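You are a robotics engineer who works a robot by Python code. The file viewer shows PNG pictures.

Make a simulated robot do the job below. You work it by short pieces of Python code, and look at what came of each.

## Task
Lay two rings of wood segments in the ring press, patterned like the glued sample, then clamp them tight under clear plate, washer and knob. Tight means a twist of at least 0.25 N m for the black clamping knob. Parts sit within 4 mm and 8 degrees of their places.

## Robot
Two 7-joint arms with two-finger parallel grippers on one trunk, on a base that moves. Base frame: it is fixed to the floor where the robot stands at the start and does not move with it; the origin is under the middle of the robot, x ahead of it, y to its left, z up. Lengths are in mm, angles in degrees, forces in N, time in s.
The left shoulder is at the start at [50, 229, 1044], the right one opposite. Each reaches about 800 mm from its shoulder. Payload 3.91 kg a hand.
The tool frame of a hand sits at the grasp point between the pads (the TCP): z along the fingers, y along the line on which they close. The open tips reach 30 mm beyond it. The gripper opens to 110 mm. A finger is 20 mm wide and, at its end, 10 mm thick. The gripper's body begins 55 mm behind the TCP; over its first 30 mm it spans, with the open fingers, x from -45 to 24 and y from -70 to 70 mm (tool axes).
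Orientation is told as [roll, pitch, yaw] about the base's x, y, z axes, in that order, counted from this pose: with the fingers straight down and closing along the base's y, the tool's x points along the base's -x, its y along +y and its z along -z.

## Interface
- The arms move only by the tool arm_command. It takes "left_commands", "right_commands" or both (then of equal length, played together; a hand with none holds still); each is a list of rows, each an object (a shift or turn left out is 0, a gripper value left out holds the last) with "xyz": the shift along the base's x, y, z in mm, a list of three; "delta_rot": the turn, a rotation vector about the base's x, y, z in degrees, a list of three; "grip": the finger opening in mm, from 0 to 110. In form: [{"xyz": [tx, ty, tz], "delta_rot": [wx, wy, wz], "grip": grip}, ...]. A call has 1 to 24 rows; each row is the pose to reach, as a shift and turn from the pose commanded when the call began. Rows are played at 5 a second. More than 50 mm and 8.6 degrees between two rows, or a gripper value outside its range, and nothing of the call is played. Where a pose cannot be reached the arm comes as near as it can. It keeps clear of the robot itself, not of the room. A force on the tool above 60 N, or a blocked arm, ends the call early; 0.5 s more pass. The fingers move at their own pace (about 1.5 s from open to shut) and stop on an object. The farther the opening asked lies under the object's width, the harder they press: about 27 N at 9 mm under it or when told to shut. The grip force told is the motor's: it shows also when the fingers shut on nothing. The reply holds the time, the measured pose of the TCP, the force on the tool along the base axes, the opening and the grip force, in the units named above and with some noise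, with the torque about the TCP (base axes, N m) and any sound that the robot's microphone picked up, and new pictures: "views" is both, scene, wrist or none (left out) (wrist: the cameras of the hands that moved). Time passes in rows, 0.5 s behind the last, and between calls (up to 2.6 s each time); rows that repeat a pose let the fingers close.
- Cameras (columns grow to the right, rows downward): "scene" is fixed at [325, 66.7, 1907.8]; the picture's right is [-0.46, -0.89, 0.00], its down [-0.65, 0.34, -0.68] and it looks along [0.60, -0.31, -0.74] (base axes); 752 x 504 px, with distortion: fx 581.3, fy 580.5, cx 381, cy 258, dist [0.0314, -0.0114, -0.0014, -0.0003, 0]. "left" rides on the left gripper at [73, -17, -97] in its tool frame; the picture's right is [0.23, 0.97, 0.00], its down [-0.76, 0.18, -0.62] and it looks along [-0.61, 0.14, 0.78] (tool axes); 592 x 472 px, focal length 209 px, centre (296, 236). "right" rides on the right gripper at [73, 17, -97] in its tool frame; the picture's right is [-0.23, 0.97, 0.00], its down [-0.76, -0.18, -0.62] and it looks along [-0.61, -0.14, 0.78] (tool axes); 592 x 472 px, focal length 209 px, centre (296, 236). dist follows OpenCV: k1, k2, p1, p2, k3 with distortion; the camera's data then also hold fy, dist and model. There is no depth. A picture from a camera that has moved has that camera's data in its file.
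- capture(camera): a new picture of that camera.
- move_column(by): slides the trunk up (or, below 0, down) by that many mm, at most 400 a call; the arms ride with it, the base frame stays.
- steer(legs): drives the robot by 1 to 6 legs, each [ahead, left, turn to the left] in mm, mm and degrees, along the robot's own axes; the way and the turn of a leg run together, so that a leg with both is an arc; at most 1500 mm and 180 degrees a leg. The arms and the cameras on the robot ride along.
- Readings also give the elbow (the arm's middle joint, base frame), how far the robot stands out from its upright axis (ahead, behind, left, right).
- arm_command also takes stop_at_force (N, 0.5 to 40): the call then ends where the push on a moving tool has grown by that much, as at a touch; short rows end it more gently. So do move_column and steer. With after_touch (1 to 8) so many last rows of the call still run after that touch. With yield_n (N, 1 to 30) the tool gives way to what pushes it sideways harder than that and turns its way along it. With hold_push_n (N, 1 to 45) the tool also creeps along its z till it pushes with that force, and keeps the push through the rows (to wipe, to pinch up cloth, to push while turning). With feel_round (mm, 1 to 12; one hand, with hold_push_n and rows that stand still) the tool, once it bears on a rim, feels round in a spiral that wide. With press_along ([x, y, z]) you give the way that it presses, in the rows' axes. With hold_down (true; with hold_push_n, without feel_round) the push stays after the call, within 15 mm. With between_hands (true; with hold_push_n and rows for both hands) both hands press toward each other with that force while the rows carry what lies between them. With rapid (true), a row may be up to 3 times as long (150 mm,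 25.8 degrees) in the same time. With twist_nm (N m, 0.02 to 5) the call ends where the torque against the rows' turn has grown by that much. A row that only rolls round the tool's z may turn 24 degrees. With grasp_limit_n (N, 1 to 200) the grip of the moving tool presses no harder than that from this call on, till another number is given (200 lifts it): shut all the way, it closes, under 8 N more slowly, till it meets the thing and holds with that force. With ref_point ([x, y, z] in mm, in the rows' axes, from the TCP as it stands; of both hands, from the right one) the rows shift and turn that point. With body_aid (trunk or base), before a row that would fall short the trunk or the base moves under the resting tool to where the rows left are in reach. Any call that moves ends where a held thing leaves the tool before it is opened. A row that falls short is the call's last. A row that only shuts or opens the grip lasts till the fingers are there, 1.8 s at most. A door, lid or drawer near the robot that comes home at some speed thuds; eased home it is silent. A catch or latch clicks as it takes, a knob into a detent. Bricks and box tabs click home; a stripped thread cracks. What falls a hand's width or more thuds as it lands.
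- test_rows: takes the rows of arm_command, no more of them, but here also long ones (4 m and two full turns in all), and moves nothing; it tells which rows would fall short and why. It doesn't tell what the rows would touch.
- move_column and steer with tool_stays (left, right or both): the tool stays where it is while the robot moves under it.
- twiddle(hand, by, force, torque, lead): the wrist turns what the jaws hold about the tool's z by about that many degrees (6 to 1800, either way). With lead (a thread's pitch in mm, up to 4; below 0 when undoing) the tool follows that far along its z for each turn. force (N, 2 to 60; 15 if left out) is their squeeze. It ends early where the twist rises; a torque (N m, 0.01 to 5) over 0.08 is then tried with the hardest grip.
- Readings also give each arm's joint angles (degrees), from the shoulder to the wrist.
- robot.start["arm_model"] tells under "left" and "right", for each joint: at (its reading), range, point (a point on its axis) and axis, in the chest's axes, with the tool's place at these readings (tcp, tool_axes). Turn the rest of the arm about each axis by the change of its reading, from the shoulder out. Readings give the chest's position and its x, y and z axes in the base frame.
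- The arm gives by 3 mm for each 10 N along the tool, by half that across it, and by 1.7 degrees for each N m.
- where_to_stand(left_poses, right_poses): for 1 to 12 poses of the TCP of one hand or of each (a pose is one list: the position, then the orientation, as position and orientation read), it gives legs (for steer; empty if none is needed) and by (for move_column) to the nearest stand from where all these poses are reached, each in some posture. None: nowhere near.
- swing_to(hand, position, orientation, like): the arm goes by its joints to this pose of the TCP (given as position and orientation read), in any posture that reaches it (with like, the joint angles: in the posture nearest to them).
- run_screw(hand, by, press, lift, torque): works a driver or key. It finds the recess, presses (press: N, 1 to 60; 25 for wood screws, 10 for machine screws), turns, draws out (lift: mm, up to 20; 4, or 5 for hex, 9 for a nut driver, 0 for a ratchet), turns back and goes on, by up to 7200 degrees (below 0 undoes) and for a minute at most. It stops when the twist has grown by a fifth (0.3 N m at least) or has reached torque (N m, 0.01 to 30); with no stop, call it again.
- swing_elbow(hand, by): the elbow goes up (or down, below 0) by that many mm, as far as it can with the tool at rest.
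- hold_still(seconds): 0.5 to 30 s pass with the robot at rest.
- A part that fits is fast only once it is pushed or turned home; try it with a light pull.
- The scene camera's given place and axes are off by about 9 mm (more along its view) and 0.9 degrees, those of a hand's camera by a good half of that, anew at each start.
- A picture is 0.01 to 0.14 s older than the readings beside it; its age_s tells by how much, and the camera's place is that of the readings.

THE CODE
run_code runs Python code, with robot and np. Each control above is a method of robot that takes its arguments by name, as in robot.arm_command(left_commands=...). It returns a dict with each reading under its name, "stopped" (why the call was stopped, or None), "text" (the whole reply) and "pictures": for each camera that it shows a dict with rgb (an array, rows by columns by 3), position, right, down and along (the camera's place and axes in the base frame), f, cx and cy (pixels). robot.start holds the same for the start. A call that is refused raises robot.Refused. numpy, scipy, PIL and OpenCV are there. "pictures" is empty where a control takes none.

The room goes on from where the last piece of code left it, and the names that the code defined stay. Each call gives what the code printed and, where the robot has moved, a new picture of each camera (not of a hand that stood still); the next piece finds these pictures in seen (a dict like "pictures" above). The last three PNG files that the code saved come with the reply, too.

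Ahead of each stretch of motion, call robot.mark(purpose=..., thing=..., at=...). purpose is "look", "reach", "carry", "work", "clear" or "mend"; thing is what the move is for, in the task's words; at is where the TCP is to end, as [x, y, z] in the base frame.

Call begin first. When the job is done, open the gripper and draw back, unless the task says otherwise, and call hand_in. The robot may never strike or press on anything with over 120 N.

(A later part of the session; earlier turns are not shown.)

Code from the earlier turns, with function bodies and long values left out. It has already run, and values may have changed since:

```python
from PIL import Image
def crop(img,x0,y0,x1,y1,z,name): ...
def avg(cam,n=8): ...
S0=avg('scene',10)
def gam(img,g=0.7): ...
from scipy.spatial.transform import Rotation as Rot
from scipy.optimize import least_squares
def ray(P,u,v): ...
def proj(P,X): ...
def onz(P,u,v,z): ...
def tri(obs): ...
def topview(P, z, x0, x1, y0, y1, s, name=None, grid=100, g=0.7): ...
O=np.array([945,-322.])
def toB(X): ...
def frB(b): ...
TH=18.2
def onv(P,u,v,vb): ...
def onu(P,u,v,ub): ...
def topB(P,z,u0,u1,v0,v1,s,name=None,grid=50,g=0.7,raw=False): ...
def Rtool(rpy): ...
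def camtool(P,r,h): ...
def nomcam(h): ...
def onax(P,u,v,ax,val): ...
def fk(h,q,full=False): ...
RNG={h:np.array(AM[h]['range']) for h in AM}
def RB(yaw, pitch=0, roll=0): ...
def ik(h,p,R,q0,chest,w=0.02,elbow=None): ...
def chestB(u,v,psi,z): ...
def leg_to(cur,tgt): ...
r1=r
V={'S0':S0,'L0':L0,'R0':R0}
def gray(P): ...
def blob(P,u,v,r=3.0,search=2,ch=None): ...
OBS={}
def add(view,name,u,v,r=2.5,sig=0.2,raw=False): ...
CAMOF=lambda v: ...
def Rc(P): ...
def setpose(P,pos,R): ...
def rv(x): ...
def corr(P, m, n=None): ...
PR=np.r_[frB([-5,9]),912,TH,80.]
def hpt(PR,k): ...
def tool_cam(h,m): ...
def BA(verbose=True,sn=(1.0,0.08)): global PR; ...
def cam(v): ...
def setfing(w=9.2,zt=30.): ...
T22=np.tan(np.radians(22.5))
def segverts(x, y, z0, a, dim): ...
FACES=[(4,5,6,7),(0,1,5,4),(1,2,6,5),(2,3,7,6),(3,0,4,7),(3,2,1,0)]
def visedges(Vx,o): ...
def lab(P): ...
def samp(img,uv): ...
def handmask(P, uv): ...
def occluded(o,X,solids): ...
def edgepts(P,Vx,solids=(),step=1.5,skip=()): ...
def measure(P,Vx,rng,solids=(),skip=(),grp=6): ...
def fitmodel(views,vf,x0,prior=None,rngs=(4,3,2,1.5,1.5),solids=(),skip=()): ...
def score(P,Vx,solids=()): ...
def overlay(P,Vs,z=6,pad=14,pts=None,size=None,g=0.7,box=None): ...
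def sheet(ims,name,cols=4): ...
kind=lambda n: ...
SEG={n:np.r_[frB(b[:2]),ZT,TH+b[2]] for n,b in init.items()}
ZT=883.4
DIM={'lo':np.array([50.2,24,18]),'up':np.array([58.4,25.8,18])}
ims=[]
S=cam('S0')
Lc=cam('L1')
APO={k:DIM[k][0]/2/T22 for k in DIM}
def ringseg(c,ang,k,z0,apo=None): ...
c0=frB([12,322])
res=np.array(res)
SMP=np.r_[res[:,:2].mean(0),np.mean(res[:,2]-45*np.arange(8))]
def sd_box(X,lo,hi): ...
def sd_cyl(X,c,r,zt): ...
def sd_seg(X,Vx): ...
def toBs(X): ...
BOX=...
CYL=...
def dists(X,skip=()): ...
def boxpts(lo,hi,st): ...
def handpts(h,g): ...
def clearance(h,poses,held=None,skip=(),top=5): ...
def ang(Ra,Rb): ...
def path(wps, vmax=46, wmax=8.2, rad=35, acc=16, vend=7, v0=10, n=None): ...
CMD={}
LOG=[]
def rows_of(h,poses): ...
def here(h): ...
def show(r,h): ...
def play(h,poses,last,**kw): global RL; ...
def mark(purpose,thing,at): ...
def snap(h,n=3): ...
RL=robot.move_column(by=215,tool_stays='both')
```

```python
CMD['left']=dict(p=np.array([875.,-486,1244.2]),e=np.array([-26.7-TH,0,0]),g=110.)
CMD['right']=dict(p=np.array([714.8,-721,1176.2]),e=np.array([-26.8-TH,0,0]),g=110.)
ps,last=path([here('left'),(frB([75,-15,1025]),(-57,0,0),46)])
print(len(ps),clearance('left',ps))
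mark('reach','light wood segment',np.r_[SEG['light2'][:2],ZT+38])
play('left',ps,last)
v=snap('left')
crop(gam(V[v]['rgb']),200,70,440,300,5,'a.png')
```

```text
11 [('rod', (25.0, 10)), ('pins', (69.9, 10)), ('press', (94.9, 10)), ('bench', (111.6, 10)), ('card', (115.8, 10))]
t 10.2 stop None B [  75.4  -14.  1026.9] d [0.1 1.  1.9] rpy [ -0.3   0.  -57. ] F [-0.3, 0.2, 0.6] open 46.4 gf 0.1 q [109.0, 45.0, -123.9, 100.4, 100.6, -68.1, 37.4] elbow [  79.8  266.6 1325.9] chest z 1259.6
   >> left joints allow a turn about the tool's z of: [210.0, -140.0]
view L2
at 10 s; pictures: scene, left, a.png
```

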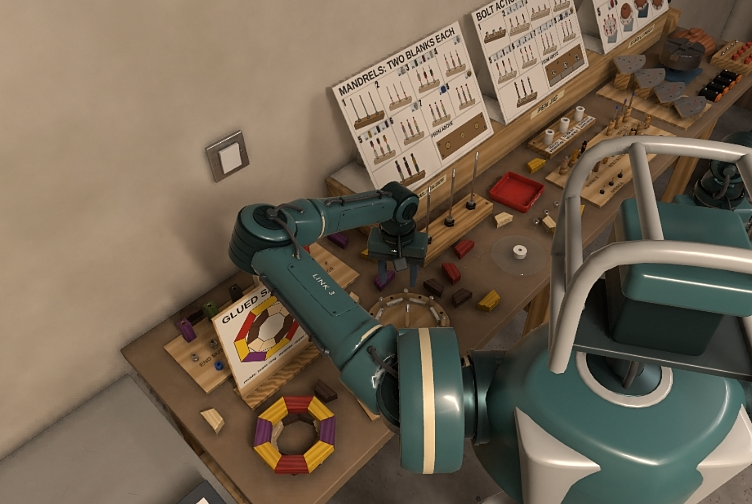

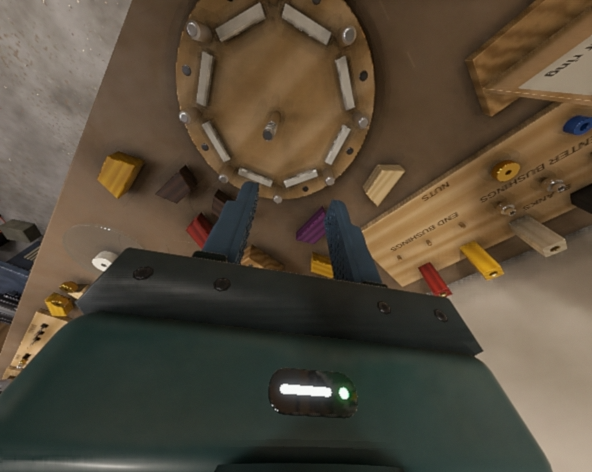

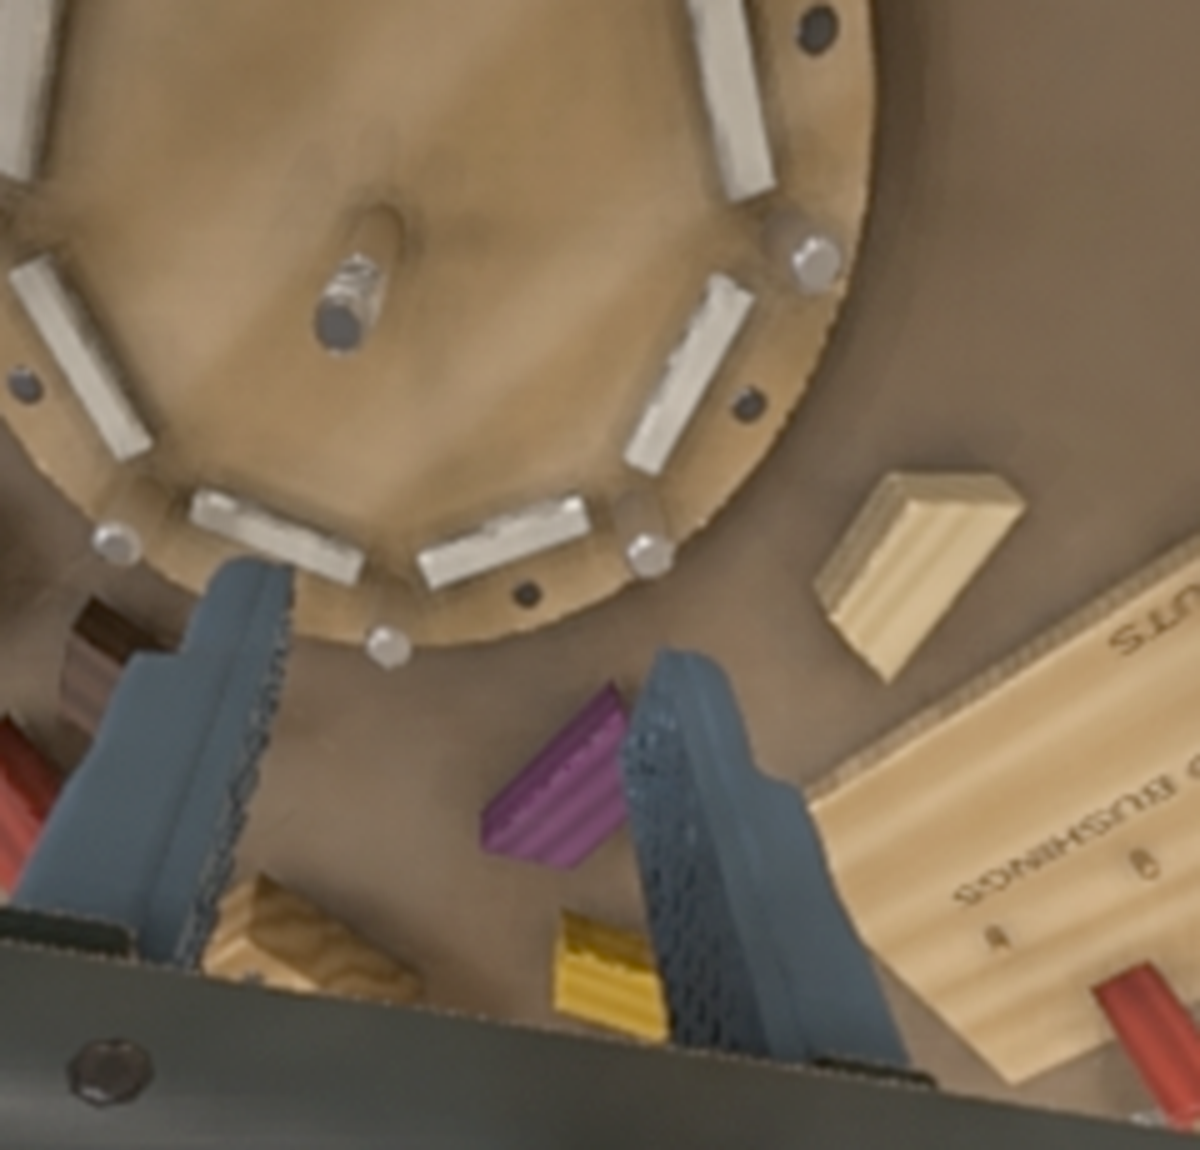

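```python
def circfit(P,c,r,rngs=(3,2,1.2,1.0),prior=(3,3,0.7),arc=None,solids=(),sign=0):
    # horizontal circle at height c[2]; returns x,y,r
    x=np.r_[c[:2],r]; x0=x.copy(); A=np.radians(np.arange(0,360,15) if arc is None else arc); H,W=P['rgb'].shape[:2]
    pt=lambda x,a:np.c_[x[0]+x[2]*np.cos(a),x[1]+x[2]*np.sin(a),np.full(len(a),c[2])]
    for rg in rngs:
        X=pt(x,A); uv=proj(P,X); t=proj(P,pt(x,A+0.01))-uv; n=np.c_[t[:,1],-t[:,0]]; n/=np.linalg.norm(n,axis=1)[:,None]
        n*=np.sign(((uv-proj(P,np.r_[x[:2],c[2]]))*n).sum(1))[:,None]
        ok=(uv[:,0]>2.5)&(uv[:,0]<W-2.5)&(uv[:,1]>2.5)&(uv[:,1]<H-2.5)&~handmask(P,uv)&~occluded(P['position'],X,solids)
        if ok.sum()<0.45*len(A): return None
        ds=np.arange(-rg-.75,rg+.76,.25); pr=samp(lab(P),uv[:,None]+ds[None,:,None]*n[:,None]); dd=pr[:,4:]-pr[:,:-4]
        g=np.linalg.norm(dd,axis=2); d=ds[2:-2]
        if sign: g=g*(np.sign(dd[...,0])==sign)
        k=np.clip((g*np.exp(-.5*(d/rg)**2)).argmax(1),1,len(d)-2); I=np.arange(len(A))
        for _ in range(2): k=np.clip(k+(g[I,k+1]>g[I,k])*1-(g[I,k-1]>g[I,k])*1,1,len(d)-2)
        den=g[I,k-1]-2*g[I,k]+g[I,k+1]; off=d[k]+np.clip(np.where(den<-1e-6,.125*(g[I,k-1]-g[I,k+1])/np.minimum(den,-1e-6),0),-.25,.25)
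        tg=uv+off[:,None]*n; w=np.minimum(1,g[I,k]/5)*ok
        sol=least_squares(lambda x:np.r_[((proj(P,pt(x,A))-tg)*n).sum(1)*w/.3,(x-x0)/np.array(prior)],x,loss='cauchy',f_scale=max(1,rg*.8)); x=sol.x
    e=np.abs(sol.fun[:len(A)][ok])*.3
    return x,float(np.median(e)),ok.mean(),float(np.median(g[I,k][ok]))
def placed_solids(): return [segverts(*x,DIM[kind(n)]) for n,x in SEG.items()]
RS=2.8
def addscrews(v,extra=(),quiet=False):
    P=cam(v); sol=placed_solids()+list(extra); out={}
    for k in range(8):
        c=hpt(PR,k); f=circfit(P,c,RS,solids=sol,sign=1,prior=(3,3,0.3))
        if f is None or f[2]<0.7 or f[1]>0.25 or f[3]<4: OBS.pop((v,'h%d'%k),None); continue
        OBS[(v,'h%d'%k)]=(proj(P,np.r_[f[0][:2],c[2]])[0],0.2 if f[2]>0.95 else 0.35); out[k]=(f[0]-np.r_[c[:2],0]).round(2).tolist()+[round(f[1],2)]
    if not quiet: print(v,out)
addscrews('L2'); BA(1); addscrews('L2'); BA(2)
def ribverts(k,ri,th,hh,L,pr=None):
    pr=PR if pr is None else pr
    a=np.radians(pr[3]+22.5+45*k); n=np.array([np.cos(a),np.sin(a)]); t=np.array([-n[1],n[0]])
    q=np.array([n*(ri+th)-t*L/2,n*(ri+th)+t*L/2,n*ri+t*L/2,n*ri-t*L/2])+pr[:2]
    return np.r_[np.c_[q,np.full(4,pr[2])],np.c_[q,np.full(4,pr[2]+hh)]]
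P=cam('L2'); ims=[]
for k in range(8):
    x,sd,q=fitmodel([P,cam('L1'),cam('S0')],lambda x:ribverts(k,*x),[62,6,7,36],prior=[2,2,2,3],rngs=(2,1.5,1,1))
    with np.printoptions(precision=2): print(k,x,sd,q)
    ims.append(overlay(P,[ribverts(k,*x)],size=380,pad=8))
sheet(ims,'a.png',3)
crop(gam(P['rgb']),170,0,380,110,7,'b.png')
```

```text
L2 {0: [0.17, 2.95, 3.26, 0.19], 1: [0.3, 2.86, 3.49, 0.09], 4: [0.82, 3.47, 3.61, 0.1], 5: [0.57, 4.08, 3.38, 0.1], 7: [-0.28, 3.37, 3.2, 0.07]}
scene [-5.6  -4.67  5.58  0.69 -0.76  0.57] +- [4.7  4.2  4.54 0.19 0.21 0.17]
left [ 0.67  1.62 -1.73 -0.31  0.34  0.03] +- [0.47 0.51 0.67 0.16 0.13 0.13]
right [-1.3   1.23  7.13  0.31 -0.23 -0.09] +- [0.55 0.66 0.6  0.25 0.17 0.15]
press [ 979.22 -312.25  897.32   18.13   82.52] [ 35.55  -1.43 897.32] +- [1.09 1.01 1.58 0.15 0.35] cost 14.4
L2 {0: [0.2, -0.06, 3.31, 0.2], 1: [-0.04, 0.05, 3.52, 0.09], 4: [-0.06, 0.02, 3.72, 0.1], 5: [0.06, 0.25, 3.42, 0.13], 7: [-0.16, -0.07, 3.23, 0.09]}
scene [-5.57 -4.65  5.56  0.69 -0.76  0.58] +- [4.7  4.2  4.54 0.19 0.21 0.17]
left [ 0.64  1.69 -1.72 -0.28  0.35  0.04] +- [0.47 0.51 0.67 0.16 0.13 0.13]
right [-1.29  1.26  7.14  0.32 -0.23 -0.1 ] +- [0.55 0.66 0.6  0.25 0.17 0.15]
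press [ 979.15 -312.16  897.26   18.12   82.52] [ 35.52  -1.32 897.26] +- [1.08 1.01 1.57 0.15 0.35] cost 14.1
hub [ -14.04 -343.1   908.34]
knob [ 11.6  158.46 910.28]
m1 [ 142.44 -171.55  911.12]
m2 [ 187.03 -171.84  911.16]
m3 [ 138.3  -412.21  917.86]
L0 [-0.37 -0.09 -0.45  0.03  0.05 -0.03]
L1 [ 0.18  0.37  0.45 -0.   -0.04  0.03]
L2 [ 0.25 -0.53  0.24 -0.03 -0.01 -0.  ]
R1 [-0.21  0.2  -0.26  0.    0.03  0.01]
S0 {'h0': [-0.0, -0.1], 'h1': [0.1, -0.0], 'h2': [0.1, 0.0], 'h3': [-0.1, 0.1], 'h4': [0.1, 0.1], 'h5': [0.0, -0.0], 'h6': [-0.0, 0.1], 'h7': [0.0, -0.0], 'knob': [-0.0, -0.1], 'hub': [-0.1, -0.2], 'm1': [0.1, 0.0], 'm2': [-0.0, -0.1], 'm3': [0.0, 0.1]}
L1 {'h0': [-0.1, -0.1], 'h1': [-0.1, -0.1], 'h2': [0.0, -0.1], 'h3': [0.0, -0.0], 'h4': [0.0, 0.1], 'h5': [0.0, 0.1], 'h6': [0.0, -0.0], 'h7': [0.1, 0.2], 'knob': [-0.0, -0.1], 'hub': [-0.0, -0.1], 'm1': [0.0, 0.1], 'm2': [-0.0, -0.1], 'm3': [0.0, 0.4]}
L0 {'hub': [-0.0, -0.3]}
R1 {'h5': [0.1, 0.0], 'h6': [-0.1, 0.0], 'm1': [-0.0, -0.1], 'm2': [0.0, 0.0]}
L2 {'h0': [0.0, -0.2], 'h1': [-0.0, 0.1], 'h4': [0.1, 0.0], 'h5': [-0.2, 0.0], 'h7': [0.1, 0.1]}
Fleft [[0.1, -0.0], [-0.1, 0.5], [-0.2, -0.4], [0.2, 0.1]]
Fright [[0.0, 0.2], [-0.1, -0.5], [-0.1, 0.1], [0.2, 0.6]]
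0 [63.24  6.06  7.68 37.54] [0.16 0.37 0.93 0.51] (25, 0.08)
1 [62.19  7.67  5.68 38.23] [0.19 0.27 0.94 0.35] (33, 0.18)
2 [62.38  6.56  4.48 38.29] [0.16 0.27 0.66 0.83] (33, 0.21)
3 [62.27  7.04  4.35 37.4 ] [0.11 0.21 0.64 0.37] (30, 0.12)
4 [62.33  8.06  5.11 37.74] [0.12 0.2  0.59 0.63] (31, 0.12)
5 [63.99  6.12  5.86 38.42] [0.26 0.31 0.76 0.75] (26, 0.16)
6 [61.62  8.18  6.17 38.14] [0.2  0.35 0.66 0.89] (24, 0.13)
7 [63.82  8.46  0.52 37.16] [0.18 0.41 0.94 0.73] (22, 0.09)
at 10 s; pictures: a.png, b.png
```

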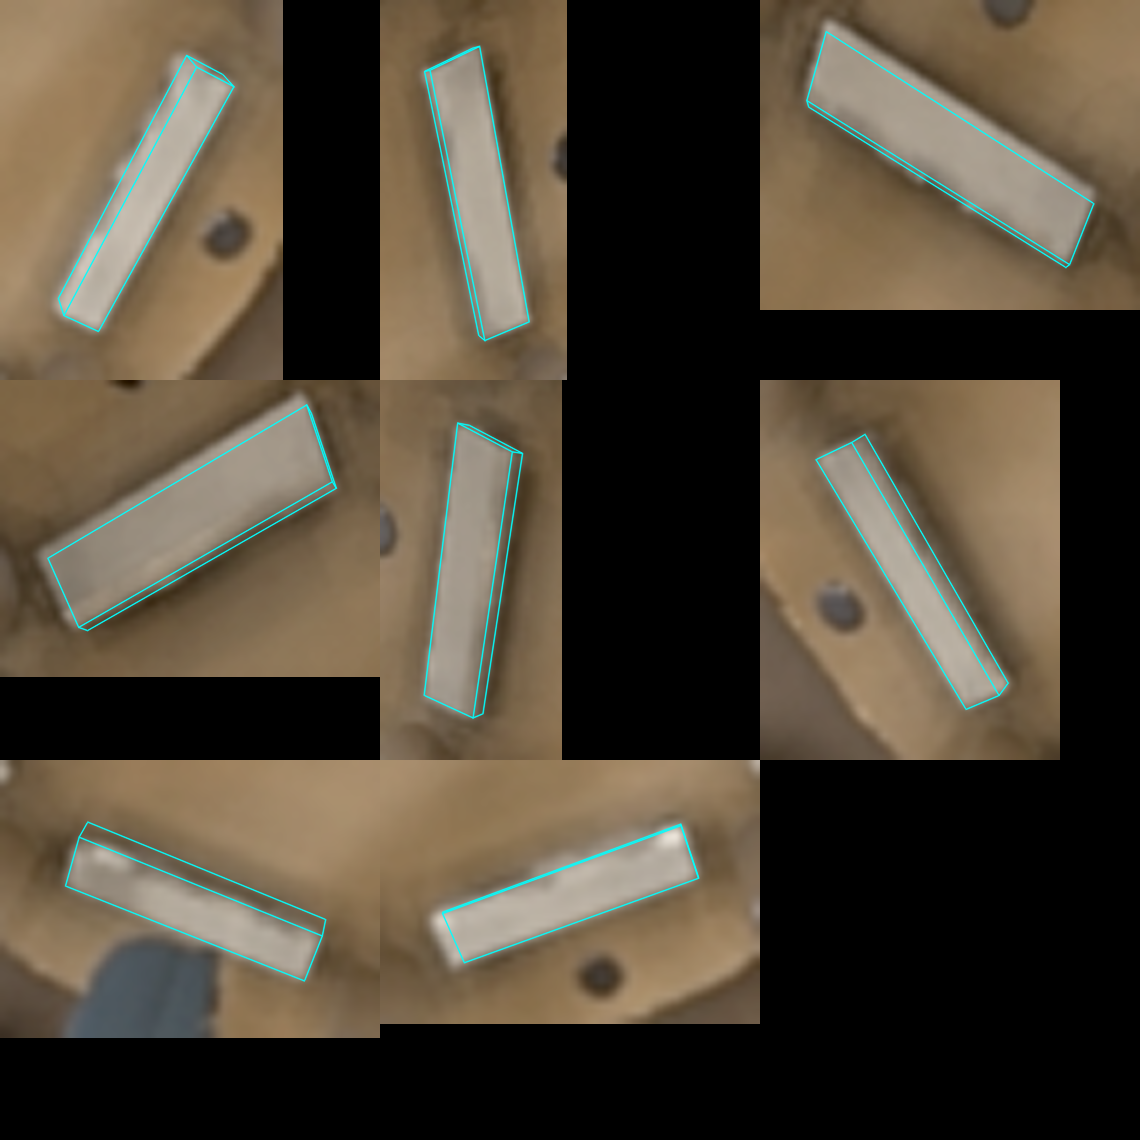

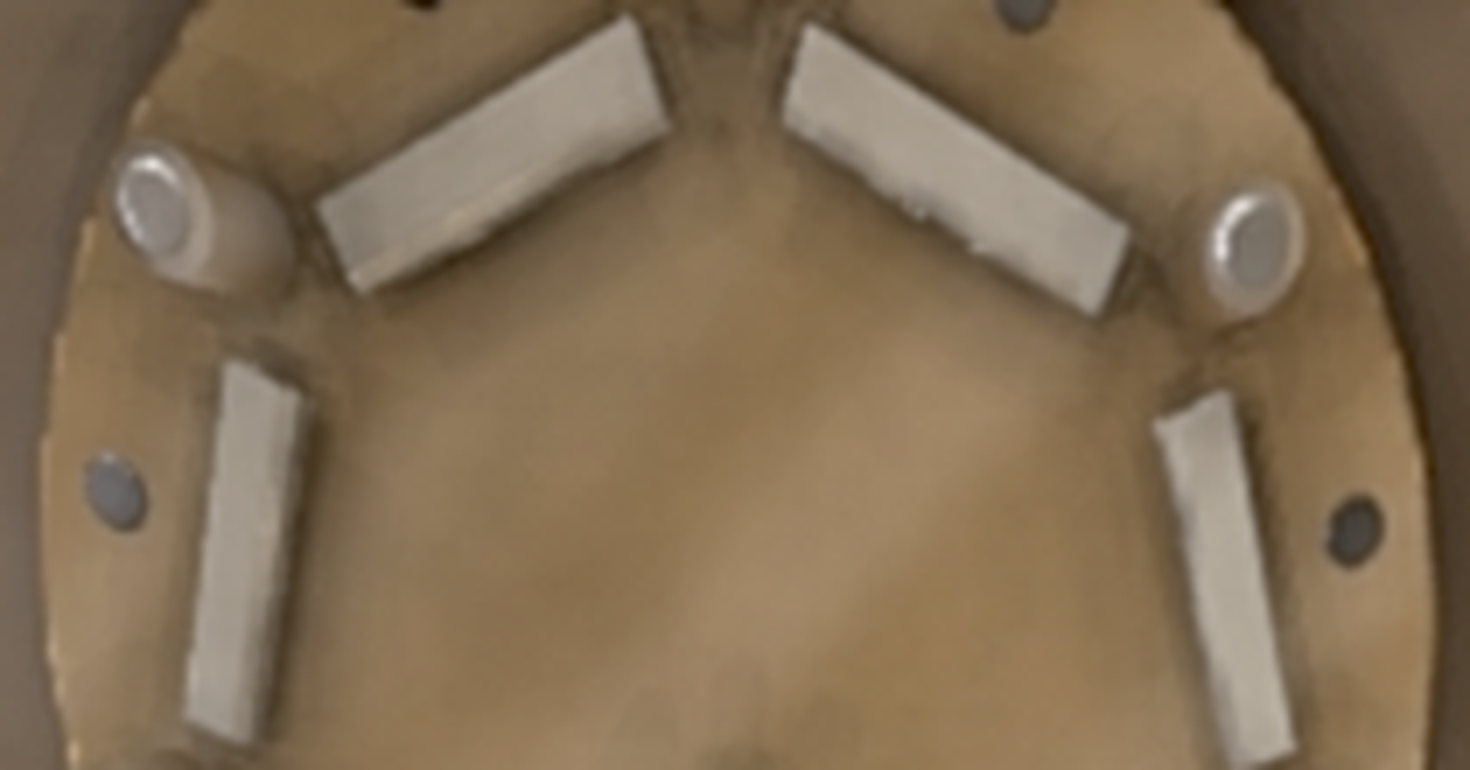

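```python
RS=3.4
for n,vs in [('yellow2',['S0','L1','R1','L2']),('dark3',['S0','L1','R1','L2']),('light2',['S0','L1','L2']),('purple1',['S0','L2'])]:
    Ps=[cam(v) for v in vs]; x0=SEG[n]+[2,2.3,-3,0]
    x,sd,q=fitmodel(Ps,lambda x:segverts(*x[:4],x[4:]),np.r_[x0,DIM[kind(n)]],prior=[10,10,10,10,5,5,5],rngs=(2.5,2,1.5,1.2,1))
    print(n,toB(x[:3]),round(x[3]-TH,1),x[4:],sd,q)
    if n=='light2': xl=x
ZT=880.6
def refit(n,vs,prior=(4,4,6),rngs=(2.5,2,1.5,1.2,1),quiet=False):
    Ps=[cam(v) for v in vs]; oth=[segverts(*x,DIM[kind(m)]) for m,x in SEG.items() if m!=n]; z=SEG[n][2]
    x,sd,q=fitmodel(Ps,lambda x:segverts(x[0],x[1],z,x[2],DIM[kind(n)]),SEG[n][[0,1,3]],prior=prior,rngs=rngs,solids=oth)
    d=x-SEG[n][[0,1,3]]; SEG[n]=np.r_[x[:2],z,x[2]]
    if not quiet:
        with np.printoptions(precision=2): print(n,toB(x[:2]),round(x[2]-TH,2),'moved',d,'sd',sd,q)
    return overlay(Ps[-1],[segverts(*SEG[n],DIM[kind(n)])],size=450,pad=12)
for n in SEG: SEG[n]=SEG[n]+[1.3,2.3,0,0]; SEG[n][2]=ZT
refit('light2',['S0','L1','L2'])
def grasp(n,yaw0,dz=38):
    x=SEG[n]; y=x[3]-TH-90; y+=180*round((yaw0-y)/180); return np.r_[x[:2],x[2]+dz],np.array([y,0,0])
p,e=grasp('light2',-65)
ps,last=path([here('left'),(p+[0,0,75],e,44,45),(p+[0,0,38],e,44)])
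print(len(ps),clearance('left',ps))
play('left',ps,last); v=snap('left')
```

```text
yellow2 [ -50.6 -179.8  879.3] 0.7 [58.9 25.8 18.2] [0.1 0.2 0.4 0.5 0.4 0.3 0.5] (61, 0.09)
dark3 [   5.5 -146.2  880.2] 172.8 [50.6 23.9 17.9] [0.2 0.3 0.4 0.6 0.5 0.3 0.5] (51, 0.11)
light2 [170.4  34.8 880.6] 23.5 [50.6 24.  17.8] [0.7 0.3 1.2 0.7 0.5 0.4 0.6] (45, 0.08)
purple1 [167.6 -64.2 881.8] 188.6 [58.3 25.2 17.3] [4.3 1.9 5.7 0.7 0.9 0.8 0.8] (33, 0.04)
light2 [170.25  34.84] 23.56 moved [ 0.65  0.69 -2.04] sd [0.16 0.17 0.7 ] (41, 0.11)
7 [('card', (23.5, 6)), ('rod', (26.0, 0)), ('light2', (29.7, 6)), ('pins', (32.6, 6)), ('press', (33.2, 6))]
t 12.1 stop None B [170.2  35.6 956.4] d [-0.3  0.7 -0.2] rpy [  0.   -0.1 -66.6] F [-0.3, -0.9, -0.5] open 44.1 gf 0.1 q [96.9, 51.3, -121.7, 84.9, 97.4, -64.2, 9.1] elbow [  84.1  292.2 1274. ] chest z 1259.9
   >> left joints allow a turn about the tool's z of: [180.0, -160.0]
view L3
at 12 s; pictures: scene, left
```

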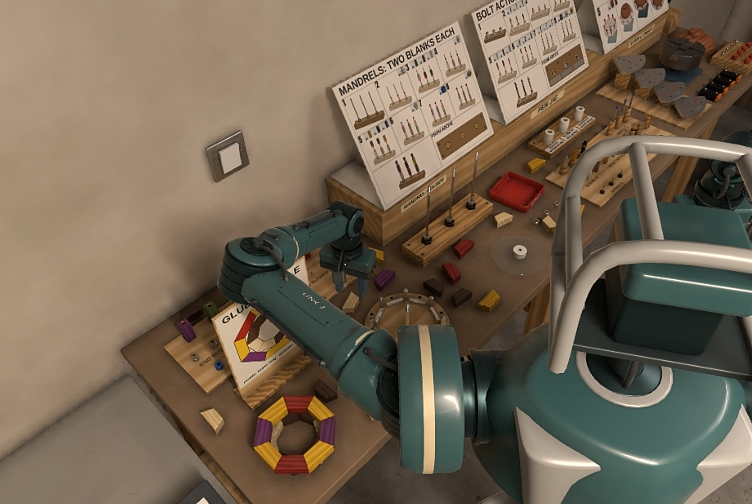

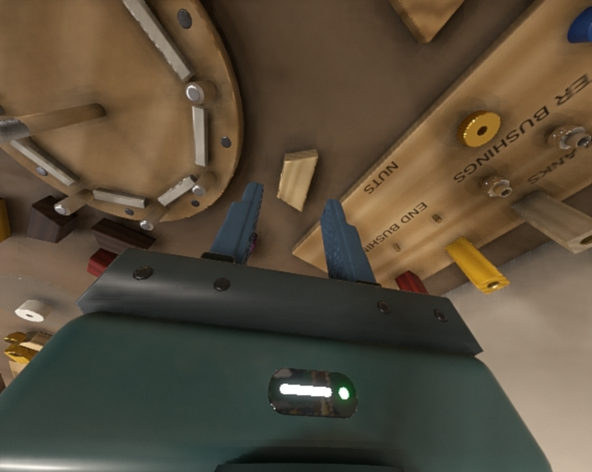

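```python
addscrews('L3'); BA(1); addscrews('L3')
def chest_of(r): return np.array(r['chest position']),np.array(r['chest axes']).T
def armpts(h,q,ch):
    P,RT,pts,_=fk(h,q,True); W=(ch[1]@pts.T).T+ch[0]; return W
def armclear(h,q,ch):
    W=armpts(h,q,ch); out={}
    t=np.linspace(0,1,25)[:,None]
    for nm,X,r in[('fore',W[3]+t*(W[5]-W[3]),38),('elbow',W[3:4],68),('upper',W[1]+t*(W[3]-W[1]),50)]:
        B=toBs(X); d={n:sd_box(B,*BOX[n]).min()-r for n in('card','poster','wall','box')}; d.update({n:sd_cyl(B,*CYL[n]).min()-r for n in('m1','m2','m3')})
        n=min(d,key=d.get); out[nm]=(n,round(float(d[n])))
    return out
def swivel(h,q):
    _,_,W,_=fk(h,q,True); a=W[5]-W[1]; a/=np.linalg.norm(a); e=W[3]-W[1]; e-=a*(a@e); up=np.array([0,0,1.])-a*a[2]; up/=np.linalg.norm(up)
    return np.degrees(np.arctan2(np.cross(up,a)@e*(1 if h=='left' else -1),up@e))
for h,c,r in LOG:
    q=r['left_joint angles']; ch=chest_of(r); print(swivel(h,q),armclear(h,q,ch),ch[1]@fk(h,q)[0]+ch[0]-c['p'],ch[0])
print('start',swivel('left',[135.6,12.0,-115.6,90.0,135.2,-80.2,63.6]))
def iksw(h,p,R,q0,ch,sw):
    cp,cR=ch; pl=cR.T@(np.array(p)-cp); Rl=cR.T@R
    def f(q):
        P,RT=fk(h,q); return np.r_[P-pl,200*Rot.from_matrix(RT@Rl.T).as_rotvec(),0.05*(swivel(h,q)-sw)]
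    sol=least_squares(f,np.clip(np.array(q0,float),RNG[h][:,0]+.01,RNG[h][:,1]-.01),bounds=(RNG[h][:,0],RNG[h][:,1]))
    return sol.x,round(float(np.linalg.norm(sol.fun[:6])),1)
ch=chest_of(RL); q0=RL['left_joint angles']
for sw in(60,45,30,20,10):
    for dz in (38,0):
        q,er=iksw('left',p+[0,0,dz],RB(*e),q0,ch,sw); print(sw,dz,q,er,round(swivel('left',q)),toB(armpts('left',q,ch)[3]),armclear('left',q,ch))
V['S2']=avg('scene',3); crop(gam(V['S2']['rgb']),200,180,420,400,5,'a.png')
```

```text
L3 {0: [-0.38, 0.71, 3.53, 0.09], 1: [0.22, 0.26, 3.74, 0.05], 5: [0.64, 0.28, 0.79, 0.14], 6: [-0.25, 3.32, 3.56, 0.07], 7: [-0.57, 2.03, 3.32, 0.12]}
scene [-5.04 -4.44  4.38  0.69 -0.82  0.59] +- [4.61 4.18 3.79 0.18 0.21 0.16]
left [ 0.19  1.12 -1.84 -0.5   0.48  0.17] +- [0.4  0.46 0.67 0.14 0.11 0.12]
right [-1.2   1.17  7.14  0.29 -0.26 -0.11] +- [0.54 0.64 0.6  0.24 0.17 0.14]
press [ 979.79 -311.85  896.28   18.15   82.65] [ 36.22  -1.23 896.28] +- [0.79 0.71 1.21 0.13 0.26] cost 38.6
L3 {0: [-0.03, -0.14, 3.57, 0.11], 1: [0.02, -0.0, 3.78, 0.06], 5: [0.18, 2.33, 4.04, 0.15], 6: [-0.26, 1.31, 3.61, 0.04], 7: [-0.11, 0.37, 3.38, 0.12]}
66.66539626669723 {'fore': ('card', 89), 'elbow': ('card', 108), 'upper': ('card', 126)} [-0.1  1.2  0.9] [ 496.5 -311.5 1259.6]
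66.96942587675467 {'fore': ('card', 2), 'elbow': ('card', 60), 'upper': ('card', 78)} [-0.2  0.7 -0. ] [ 496.5 -311.5 1259.9]
start 48.859931014348284
60 38 [ 102.6   48.4 -131.3   84.8  102.8  -59.6    8.4] 0.0 60 [  83.   281.8 1294.4] {'fore': ('card', 11), 'elbow': ('card', 79), 'upper': ('card', 97)}
60 0 [  95.8   47.3 -128.7   81.6  100.3  -56.8    8.4] 0.0 60 [  84.8  273.9 1269.9] {'fore': ('card', -16), 'elbow': ('card', 55), 'upper': ('card', 73)}
45 38 [ 110.8   41.7 -147.    84.8  114.6  -51.     4.9] 0.0 47 [  76.5  254.9 1328.9] {'fore': ('card', 25), 'elbow': ('card', 113), 'upper': ('card', 131)}
45 0 [ 104.8   40.2 -146.4   81.6  113.8  -47.3    4.7] 0.0 45 [  79.7  242.8 1306.1] {'fore': ('card', 5), 'elbow': ('card', 91), 'upper': ('card', 109)}
30 38 [ 110.8   41.7 -147.    84.8  114.6  -51.     4.9] 0.0 47 [  76.5  254.9 1328.9] {'fore': ('card', 25), 'elbow': ('card', 113), 'upper': ('card', 131)}
30 0 [ 105.1   39.9 -147.    81.6  114.4  -47.     4.5] 0.0 44 [  79.4  241.5 1307.3] {'fore': ('card', 5), 'elbow': ('card', 92), 'upper': ('card', 110)}
20 38 [ 110.8   41.7 -147.    84.8  114.6  -51.     4.9] 0.0 47 [  76.5  254.9 1328.9] {'fore': ('card', 25), 'elbow': ('card', 113), 'upper': ('card', 131)}
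20 0 [ 105.1   39.9 -147.    81.6  114.4  -47.     4.5] 0.0 44 [  79.3  241.5 1307.3] {'fore': ('card', 5), 'elbow': ('card', 92), 'upper': ('card', 110)}
10 38 [ 110.8   41.7 -147.    84.8  114.6  -51.     4.9] 0.0 47 [  76.5  254.9 1328.9] {'fore': ('card', 25), 'elbow': ('card', 113), 'upper': ('card', 131)}
10 0 [ 105.1   39.9 -147.    81.6  114.4  -47.     4.5] 0.0 44 [  79.3  241.5 1307.3] {'fore': ('card', 5), 'elbow': ('card', 92), 'upper': ('card', 110)}
at 12 s; pictures: a.png
```

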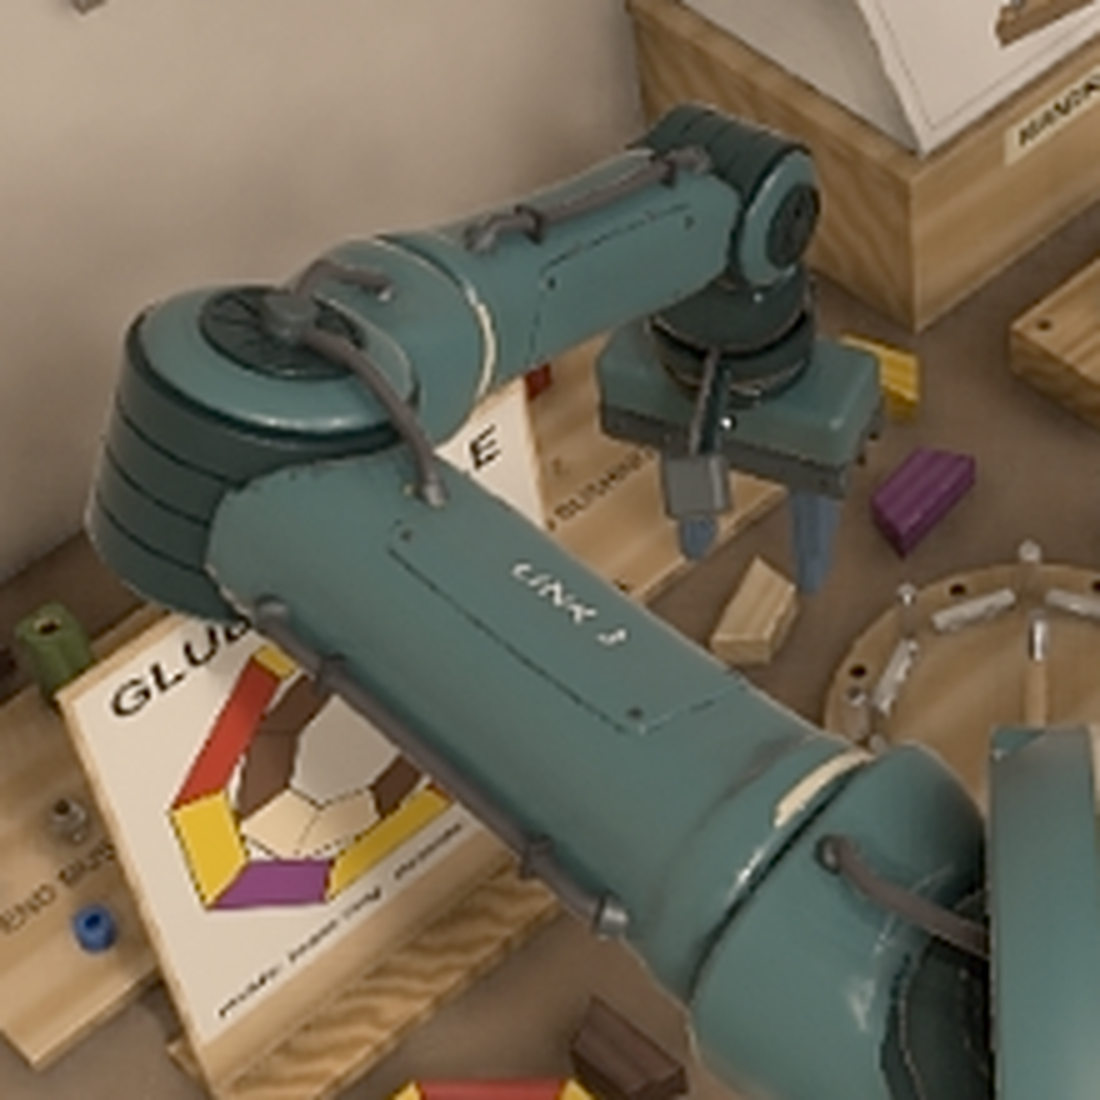

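```python
RS=3.5
def cylsolid(c,r,z0,z1):
    q=np.array([[r,-r],[r,r],[-r,r],[-r,-r]])*0.92+np.array(c[:2]); return np.r_[np.c_[q,np.full(4,z0)],np.c_[q,np.full(4,z1)]]
def pinc(k,r=76.5): a=np.radians(PR[3]+45*k); return PR[:2]+r*np.array([np.cos(a),np.sin(a)])
def press_solids(): return [ribverts(k,62.3,8,6,38) for k in range(8)]+[cylsolid(pinc(k),4.5,PR[2],PR[2]+25) for k in range(8)]+[cylsolid(PR,4,PR[2],PR[2]+78)]
def addscrews(v,extra=(),quiet=False,excl=()):
    P=cam(v); sol=placed_solids()+press_solids()+list(extra); out={}
    for k in range(8):
        c=hpt(PR,k); f=None if k in excl else circfit(P,c,RS,solids=sol,sign=1,prior=(3,3,0.15),rngs=(2.5,1.5,1.2,1.0))
        if f is None or f[2]<0.7 or f[1]>0.22 or f[3]<4 or abs(f[0][2]-RS)>0.45: OBS.pop((v,'h%d'%k),None); continue
        OBS[(v,'h%d'%k)]=(proj(P,np.r_[f[0][:2],c[2]])[0],0.2 if f[2]>0.95 else 0.35); out[k]=(f[0]-np.r_[c[:2],0]).round(2).tolist()+[round(f[1],2),round(f[2],2)]
    if not quiet: print(v,out)
addscrews('L3',excl=(5,)); addscrews('L2'); BA(2)
im1=overlay(cam('L3'),[],pts=np.array([hpt(PR,k) for k in range(8)]),box=(0,0,330,250),z=4); Image.fromarray(im1).save('a.png')
crop(gam(S0['rgb']),290,245,320,275,24,'b.png')
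crop(gam(V['L2']['rgb']),452,0,592,140,7,'c.png')
```

```text
L3 {0: [-0.02, -0.13, 3.56, 0.11, np.float64(1.0)], 1: [0.01, -0.01, 3.78, 0.05, np.float64(1.0)], 6: [-0.24, 1.27, 3.59, 0.06, np.float64(1.0)], 7: [-0.1, 0.39, 3.39, 0.13, np.float64(1.0)]}
L2 {0: [0.21, -0.08, 3.39, 0.15, np.float64(1.0)], 1: [-0.1, 0.01, 3.55, 0.09, np.float64(1.0)], 4: [0.01, -0.08, 3.65, 0.09, np.float64(1.0)], 5: [0.04, 0.19, 3.43, 0.11, np.float64(1.0)], 7: [0.01, -0.18, 3.27, 0.08, np.float64(1.0)]}
scene [-7.02 -3.9   4.71  0.72 -0.7   0.45] +- [4.74 4.17 3.76 0.18 0.21 0.16]
left [ 1.01  1.33 -1.83 -0.43  0.24 -0.06] +- [0.42 0.45 0.67 0.13 0.11 0.12]
right [-1.16  0.99  7.13  0.21 -0.27 -0.13] +- [0.54 0.63 0.6  0.23 0.17 0.14]
press [ 979.33 -312.68  896.56   18.19   82.57] [ 35.53  -1.87 896.56] +- [0.78 0.71 1.21 0.13 0.26] cost 18.5
hub [ -14.67 -342.46  910.61]
knob [ 11.56 158.02 909.08]
m1 [ 142.74 -172.16  910.67]
m2 [ 187.41 -172.42  910.66]
m3 [ 138.86 -413.19  917.88]
L0 [-0.51 -0.05 -0.77  0.05  0.09 -0.04]
L1 [-0.07  0.52  0.19  0.01 -0.01  0.05]
L2 [ 0.29 -0.67 -0.34 -0.03 -0.01  0.01]
L3 [ 0.41  0.03  1.44 -0.08 -0.02 -0.02]
R1 [-0.26  0.09 -0.33 -0.01  0.03  0.01]
S0 {'h0': [-0.0, -0.1], 'h1': [0.1, -0.1], 'h2': [0.1, -0.0], 'h3': [-0.1, 0.0], 'h4': [0.0, 0.1], 'h5': [-0.0, 0.0], 'h6': [-0.0, 0.2], 'h7': [0.0, -0.0], 'knob': [-0.0, -0.0], 'hub': [-0.0, -0.3], 'm1': [0.0, 0.1], 'm2': [-0.1, -0.1], 'm3': [0.0, 0.1]}
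L1 {'h0': [-0.1, -0.1], 'h1': [-0.0, -0.1], 'h2': [0.1, -0.1], 'h3': [0.0, 0.0], 'h4': [-0.0, 0.1], 'h5': [-0.0, 0.1], 'h6': [0.0, -0.0], 'h7': [0.1, 0.1], 'knob': [-0.0, -0.0], 'hub': [0.0, -0.2], 'm1': [0.0, 0.1], 'm2': [-0.0, -0.2], 'm3': [-0.0, 0.4]}
L0 {'hub': [0.0, -0.5]}
R1 {'h5': [0.1, 0.0], 'h6': [-0.1, -0.0], 'm1': [-0.0, -0.1], 'm2': [0.0, 0.1]}
L2 {'h0': [0.0, -0.1], 'h1': [-0.0, 0.1], 'h4': [0.1, 0.0], 'h5': [-0.2, 0.0], 'h7': [0.1, 0.0]}
L3 {'h0': [0.0, -0.2], 'h1': [0.1, 0.0], 'h6': [-0.0, 0.2], 'h7': [-0.2, 0.0]}
Fleft [[0.1, -0.1], [-0.1, 0.4], [-0.2, -0.3], [0.1, 0.1]]
Fright [[0.0, 0.2], [-0.1, -0.6], [-0.0, 0.1], [0.2, 0.7]]
at 12 s; pictures: a.png, b.png, c.png
```

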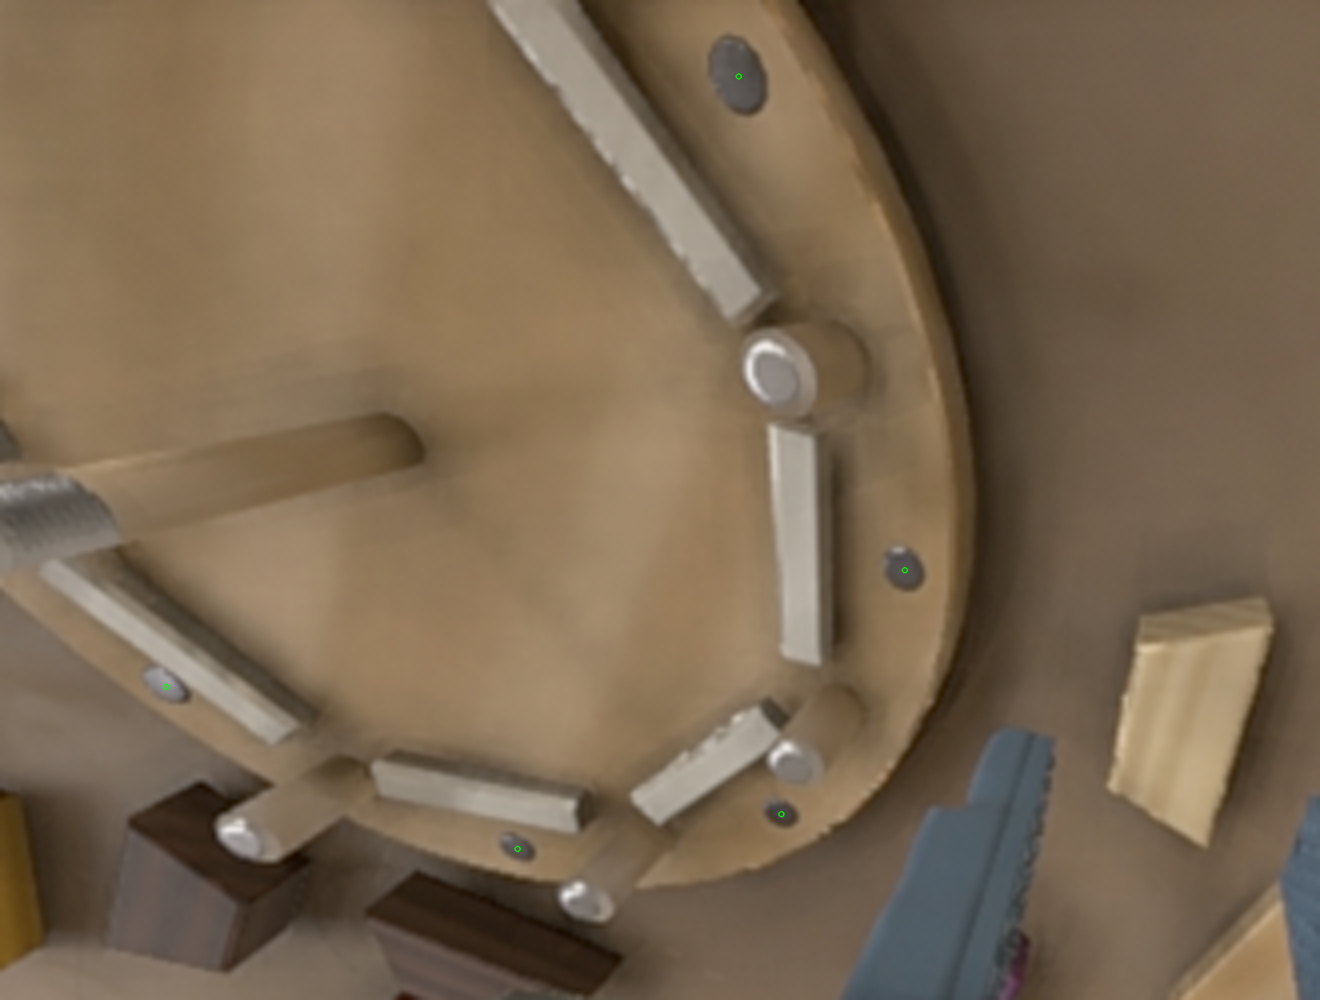

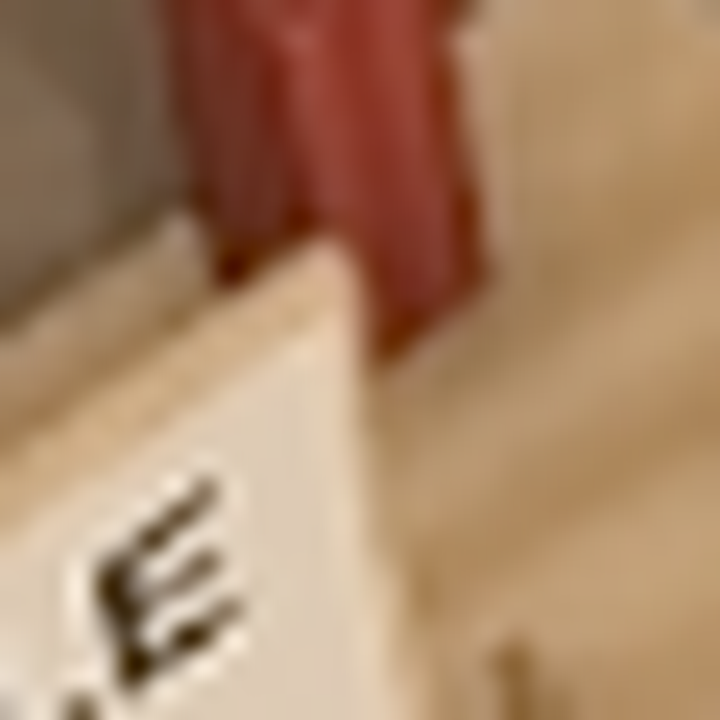

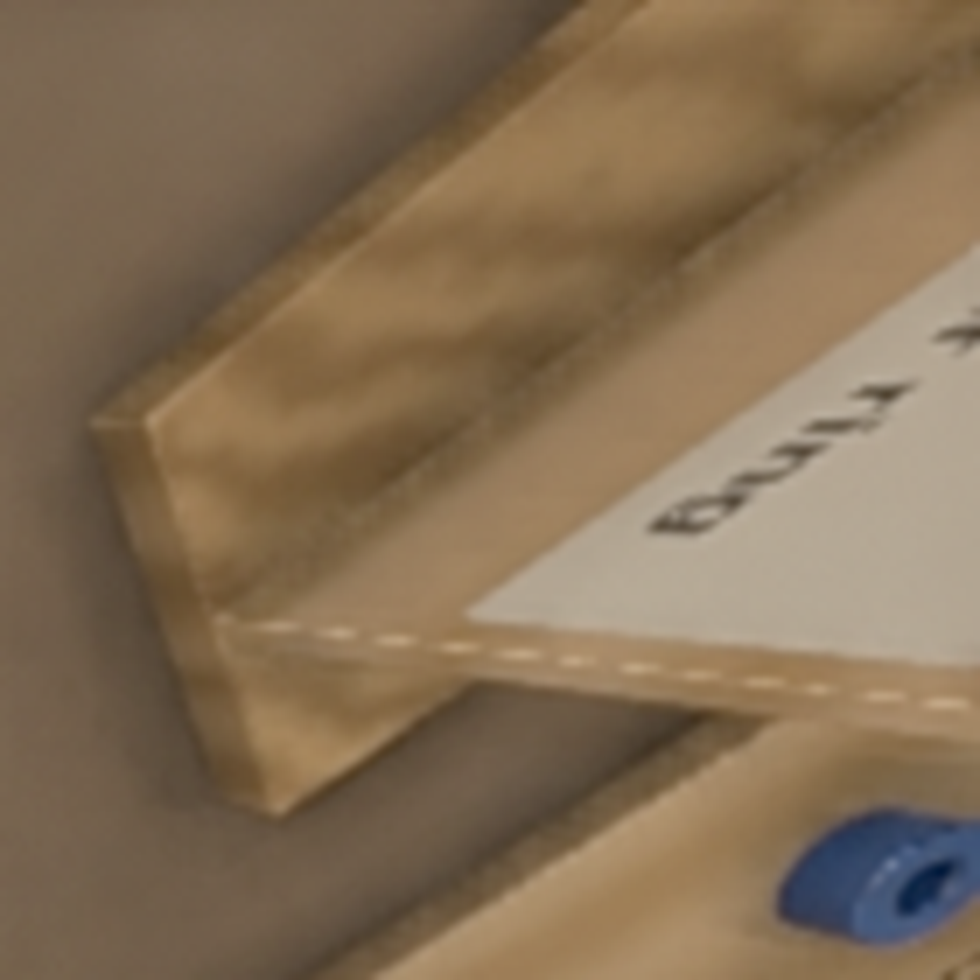

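```python
def ray_plane(P,uv,P2,uva,uvb):
    o,d=ray(P,*uv); o2,a=ray(P2,*uva); _,b=ray(P2,*uvb); n=np.cross(a,b); return o+d*((o2-o)@n)/(d@n)
S=cam('S0'); c2=cam('L2'); c1=cam('L1')
print(toB(ray_plane(S,(304.7,256.3),c2,(452+215/7,618/7),(452+980/7,708/7))))
print(toB(ray_plane(S,(304.7,256.3),c1,(440+168/5,797/5),(440+760/5,1103/5))))
for uv in[(92,425),(150,428),(215,618),(275,818)]: print(uv,toB(onz(c2,452+uv[0]/7,uv[1]/7,ZT)),toB(onz(c2,452+uv[0]/7,uv[1]/7,ZT+12)))
B=toB(onz(c2,452+215/7,618/7,ZT+12)); print(onu(S,304.7,256.3,B[0]),onv(S,304.7,256.3,B[1]),onu(S,211.7,319.3,B[0]))
def fore_d(q,ch,corner):
    W=toBs(armpts('left',q,ch)); a=W[5]-W[3]; t=np.linspace(0,1,200)[:,None]; X=W[3]+t*a
    d=sd_box(X,(corner[0],corner[1],800),(corner[0]+7,350,corner[2])); return round(d.min(),1),round(d.argmin()/200*300)
cn=(143,145,1160)
print('now',fore_d(RL['left_joint angles'],ch,cn))
for up in(0,24):
  for pt in(0,-6):
    ch2=(ch[0]+[0,0,up],ch[1])
    q,er=iksw('left',p,RB(e[0],pt),q0,ch2,20); print(up,pt,q,round(swivel('left',q)),toB(armpts('left',q,ch2)[3]),fore_d(q,ch2,cn))
```

```text
[ 153.5  150.3 1143.3]
[ 151.7  151.6 1145.7]
(92, 425) [123.5 148.8 880.6] [118.5 143.2 892.6]
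(150, 428) [128.9 154.  880.6] [123.7 148.2 892.6]
(215, 618) [156.7 154.3 880.6] [150.1 148.6 892.6]
(275, 818) [189.4 153.9 880.6] [181.2 148.1 892.6]
[ 150.1  152.6 1147.6] [ 156.2  148.6 1140. ] [ 150.1  350.9 1149.8]
now (np.float64(36.5), 192)
0 0 [ 105.1   39.9 -147.    81.6  114.4  -47.     4.5] 44 [  79.3  241.5 1307.3] (np.float64(40.3), 182)
0 -6 [ 103.5   36.2 -147.    76.5  119.1  -53.5    1.5] 43 [  76.9  221.2 1303.3] (np.float64(51.9), 167)
24 0 [ 101.4   38.6 -147.    79.1  114.8  -44.6    3.9] 43 [  80.1  232.6 1316.5] (np.float64(45.1), 183)
24 -6 [  99.8   35.  -147.    73.9  119.5  -51.3    0.8] 41 [  77.1  212.9 1311.8] (np.float64(57.0), 168)
at 12 s; pictures: none, as the robot has not moved
```

```python
ZT=880.0
for n in SEG: SEG[n][2]=ZT
BOX['card']=((149,148,800),(157,352,1149)); BOX['cardfoot']=((118,147,800),(183,353,893))
mark('reach','light wood segment',p)
RL=robot.swing_elbow(hand='left',by=55); show(RL,'left')
ch=chest_of(RL); q0=RL['left_joint angles']; print(swivel('left',q0),armclear('left',q0,ch))
for sw in (45,55,65):
    q,er=iksw('left',p,RB(*e),q0,ch,sw); print(sw,armclear('left',q,ch))
im=refit('light2',['L3']); Image.fromarray(im).save('a.png')
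```

```text
t 13.3 stop None B [170.   35.6 956.9] d [-0.5  0.6  0.3] rpy [  0.   -0.2 -66.6] F [-0.7, -0.2, -0.7] open 44.1 gf 0.0 q [110.5, 42.4, -146.0, 85.0, 113.7, -51.6, 5.0] elbow [  73.8  258.1 1324.8] chest z 1259.5
47.774030140243774 {'fore': ('card', 31), 'elbow': ('card', 124), 'upper': ('card', 142)}
45 {'fore': ('card', 12), 'elbow': ('card', 104), 'upper': ('card', 122)}
55 {'fore': ('card', 0), 'elbow': ('card', 81), 'upper': ('card', 99)}
65 {'fore': ('card', -11), 'elbow': ('card', 57), 'upper': ('card', 75)}
light2 [170.16  34.55] 23.13 moved [ 0.   -0.3  -0.43] sd [0.15 0.13 0.55] (23, 0.17)
at 13 s; pictures: scene, a.png
```

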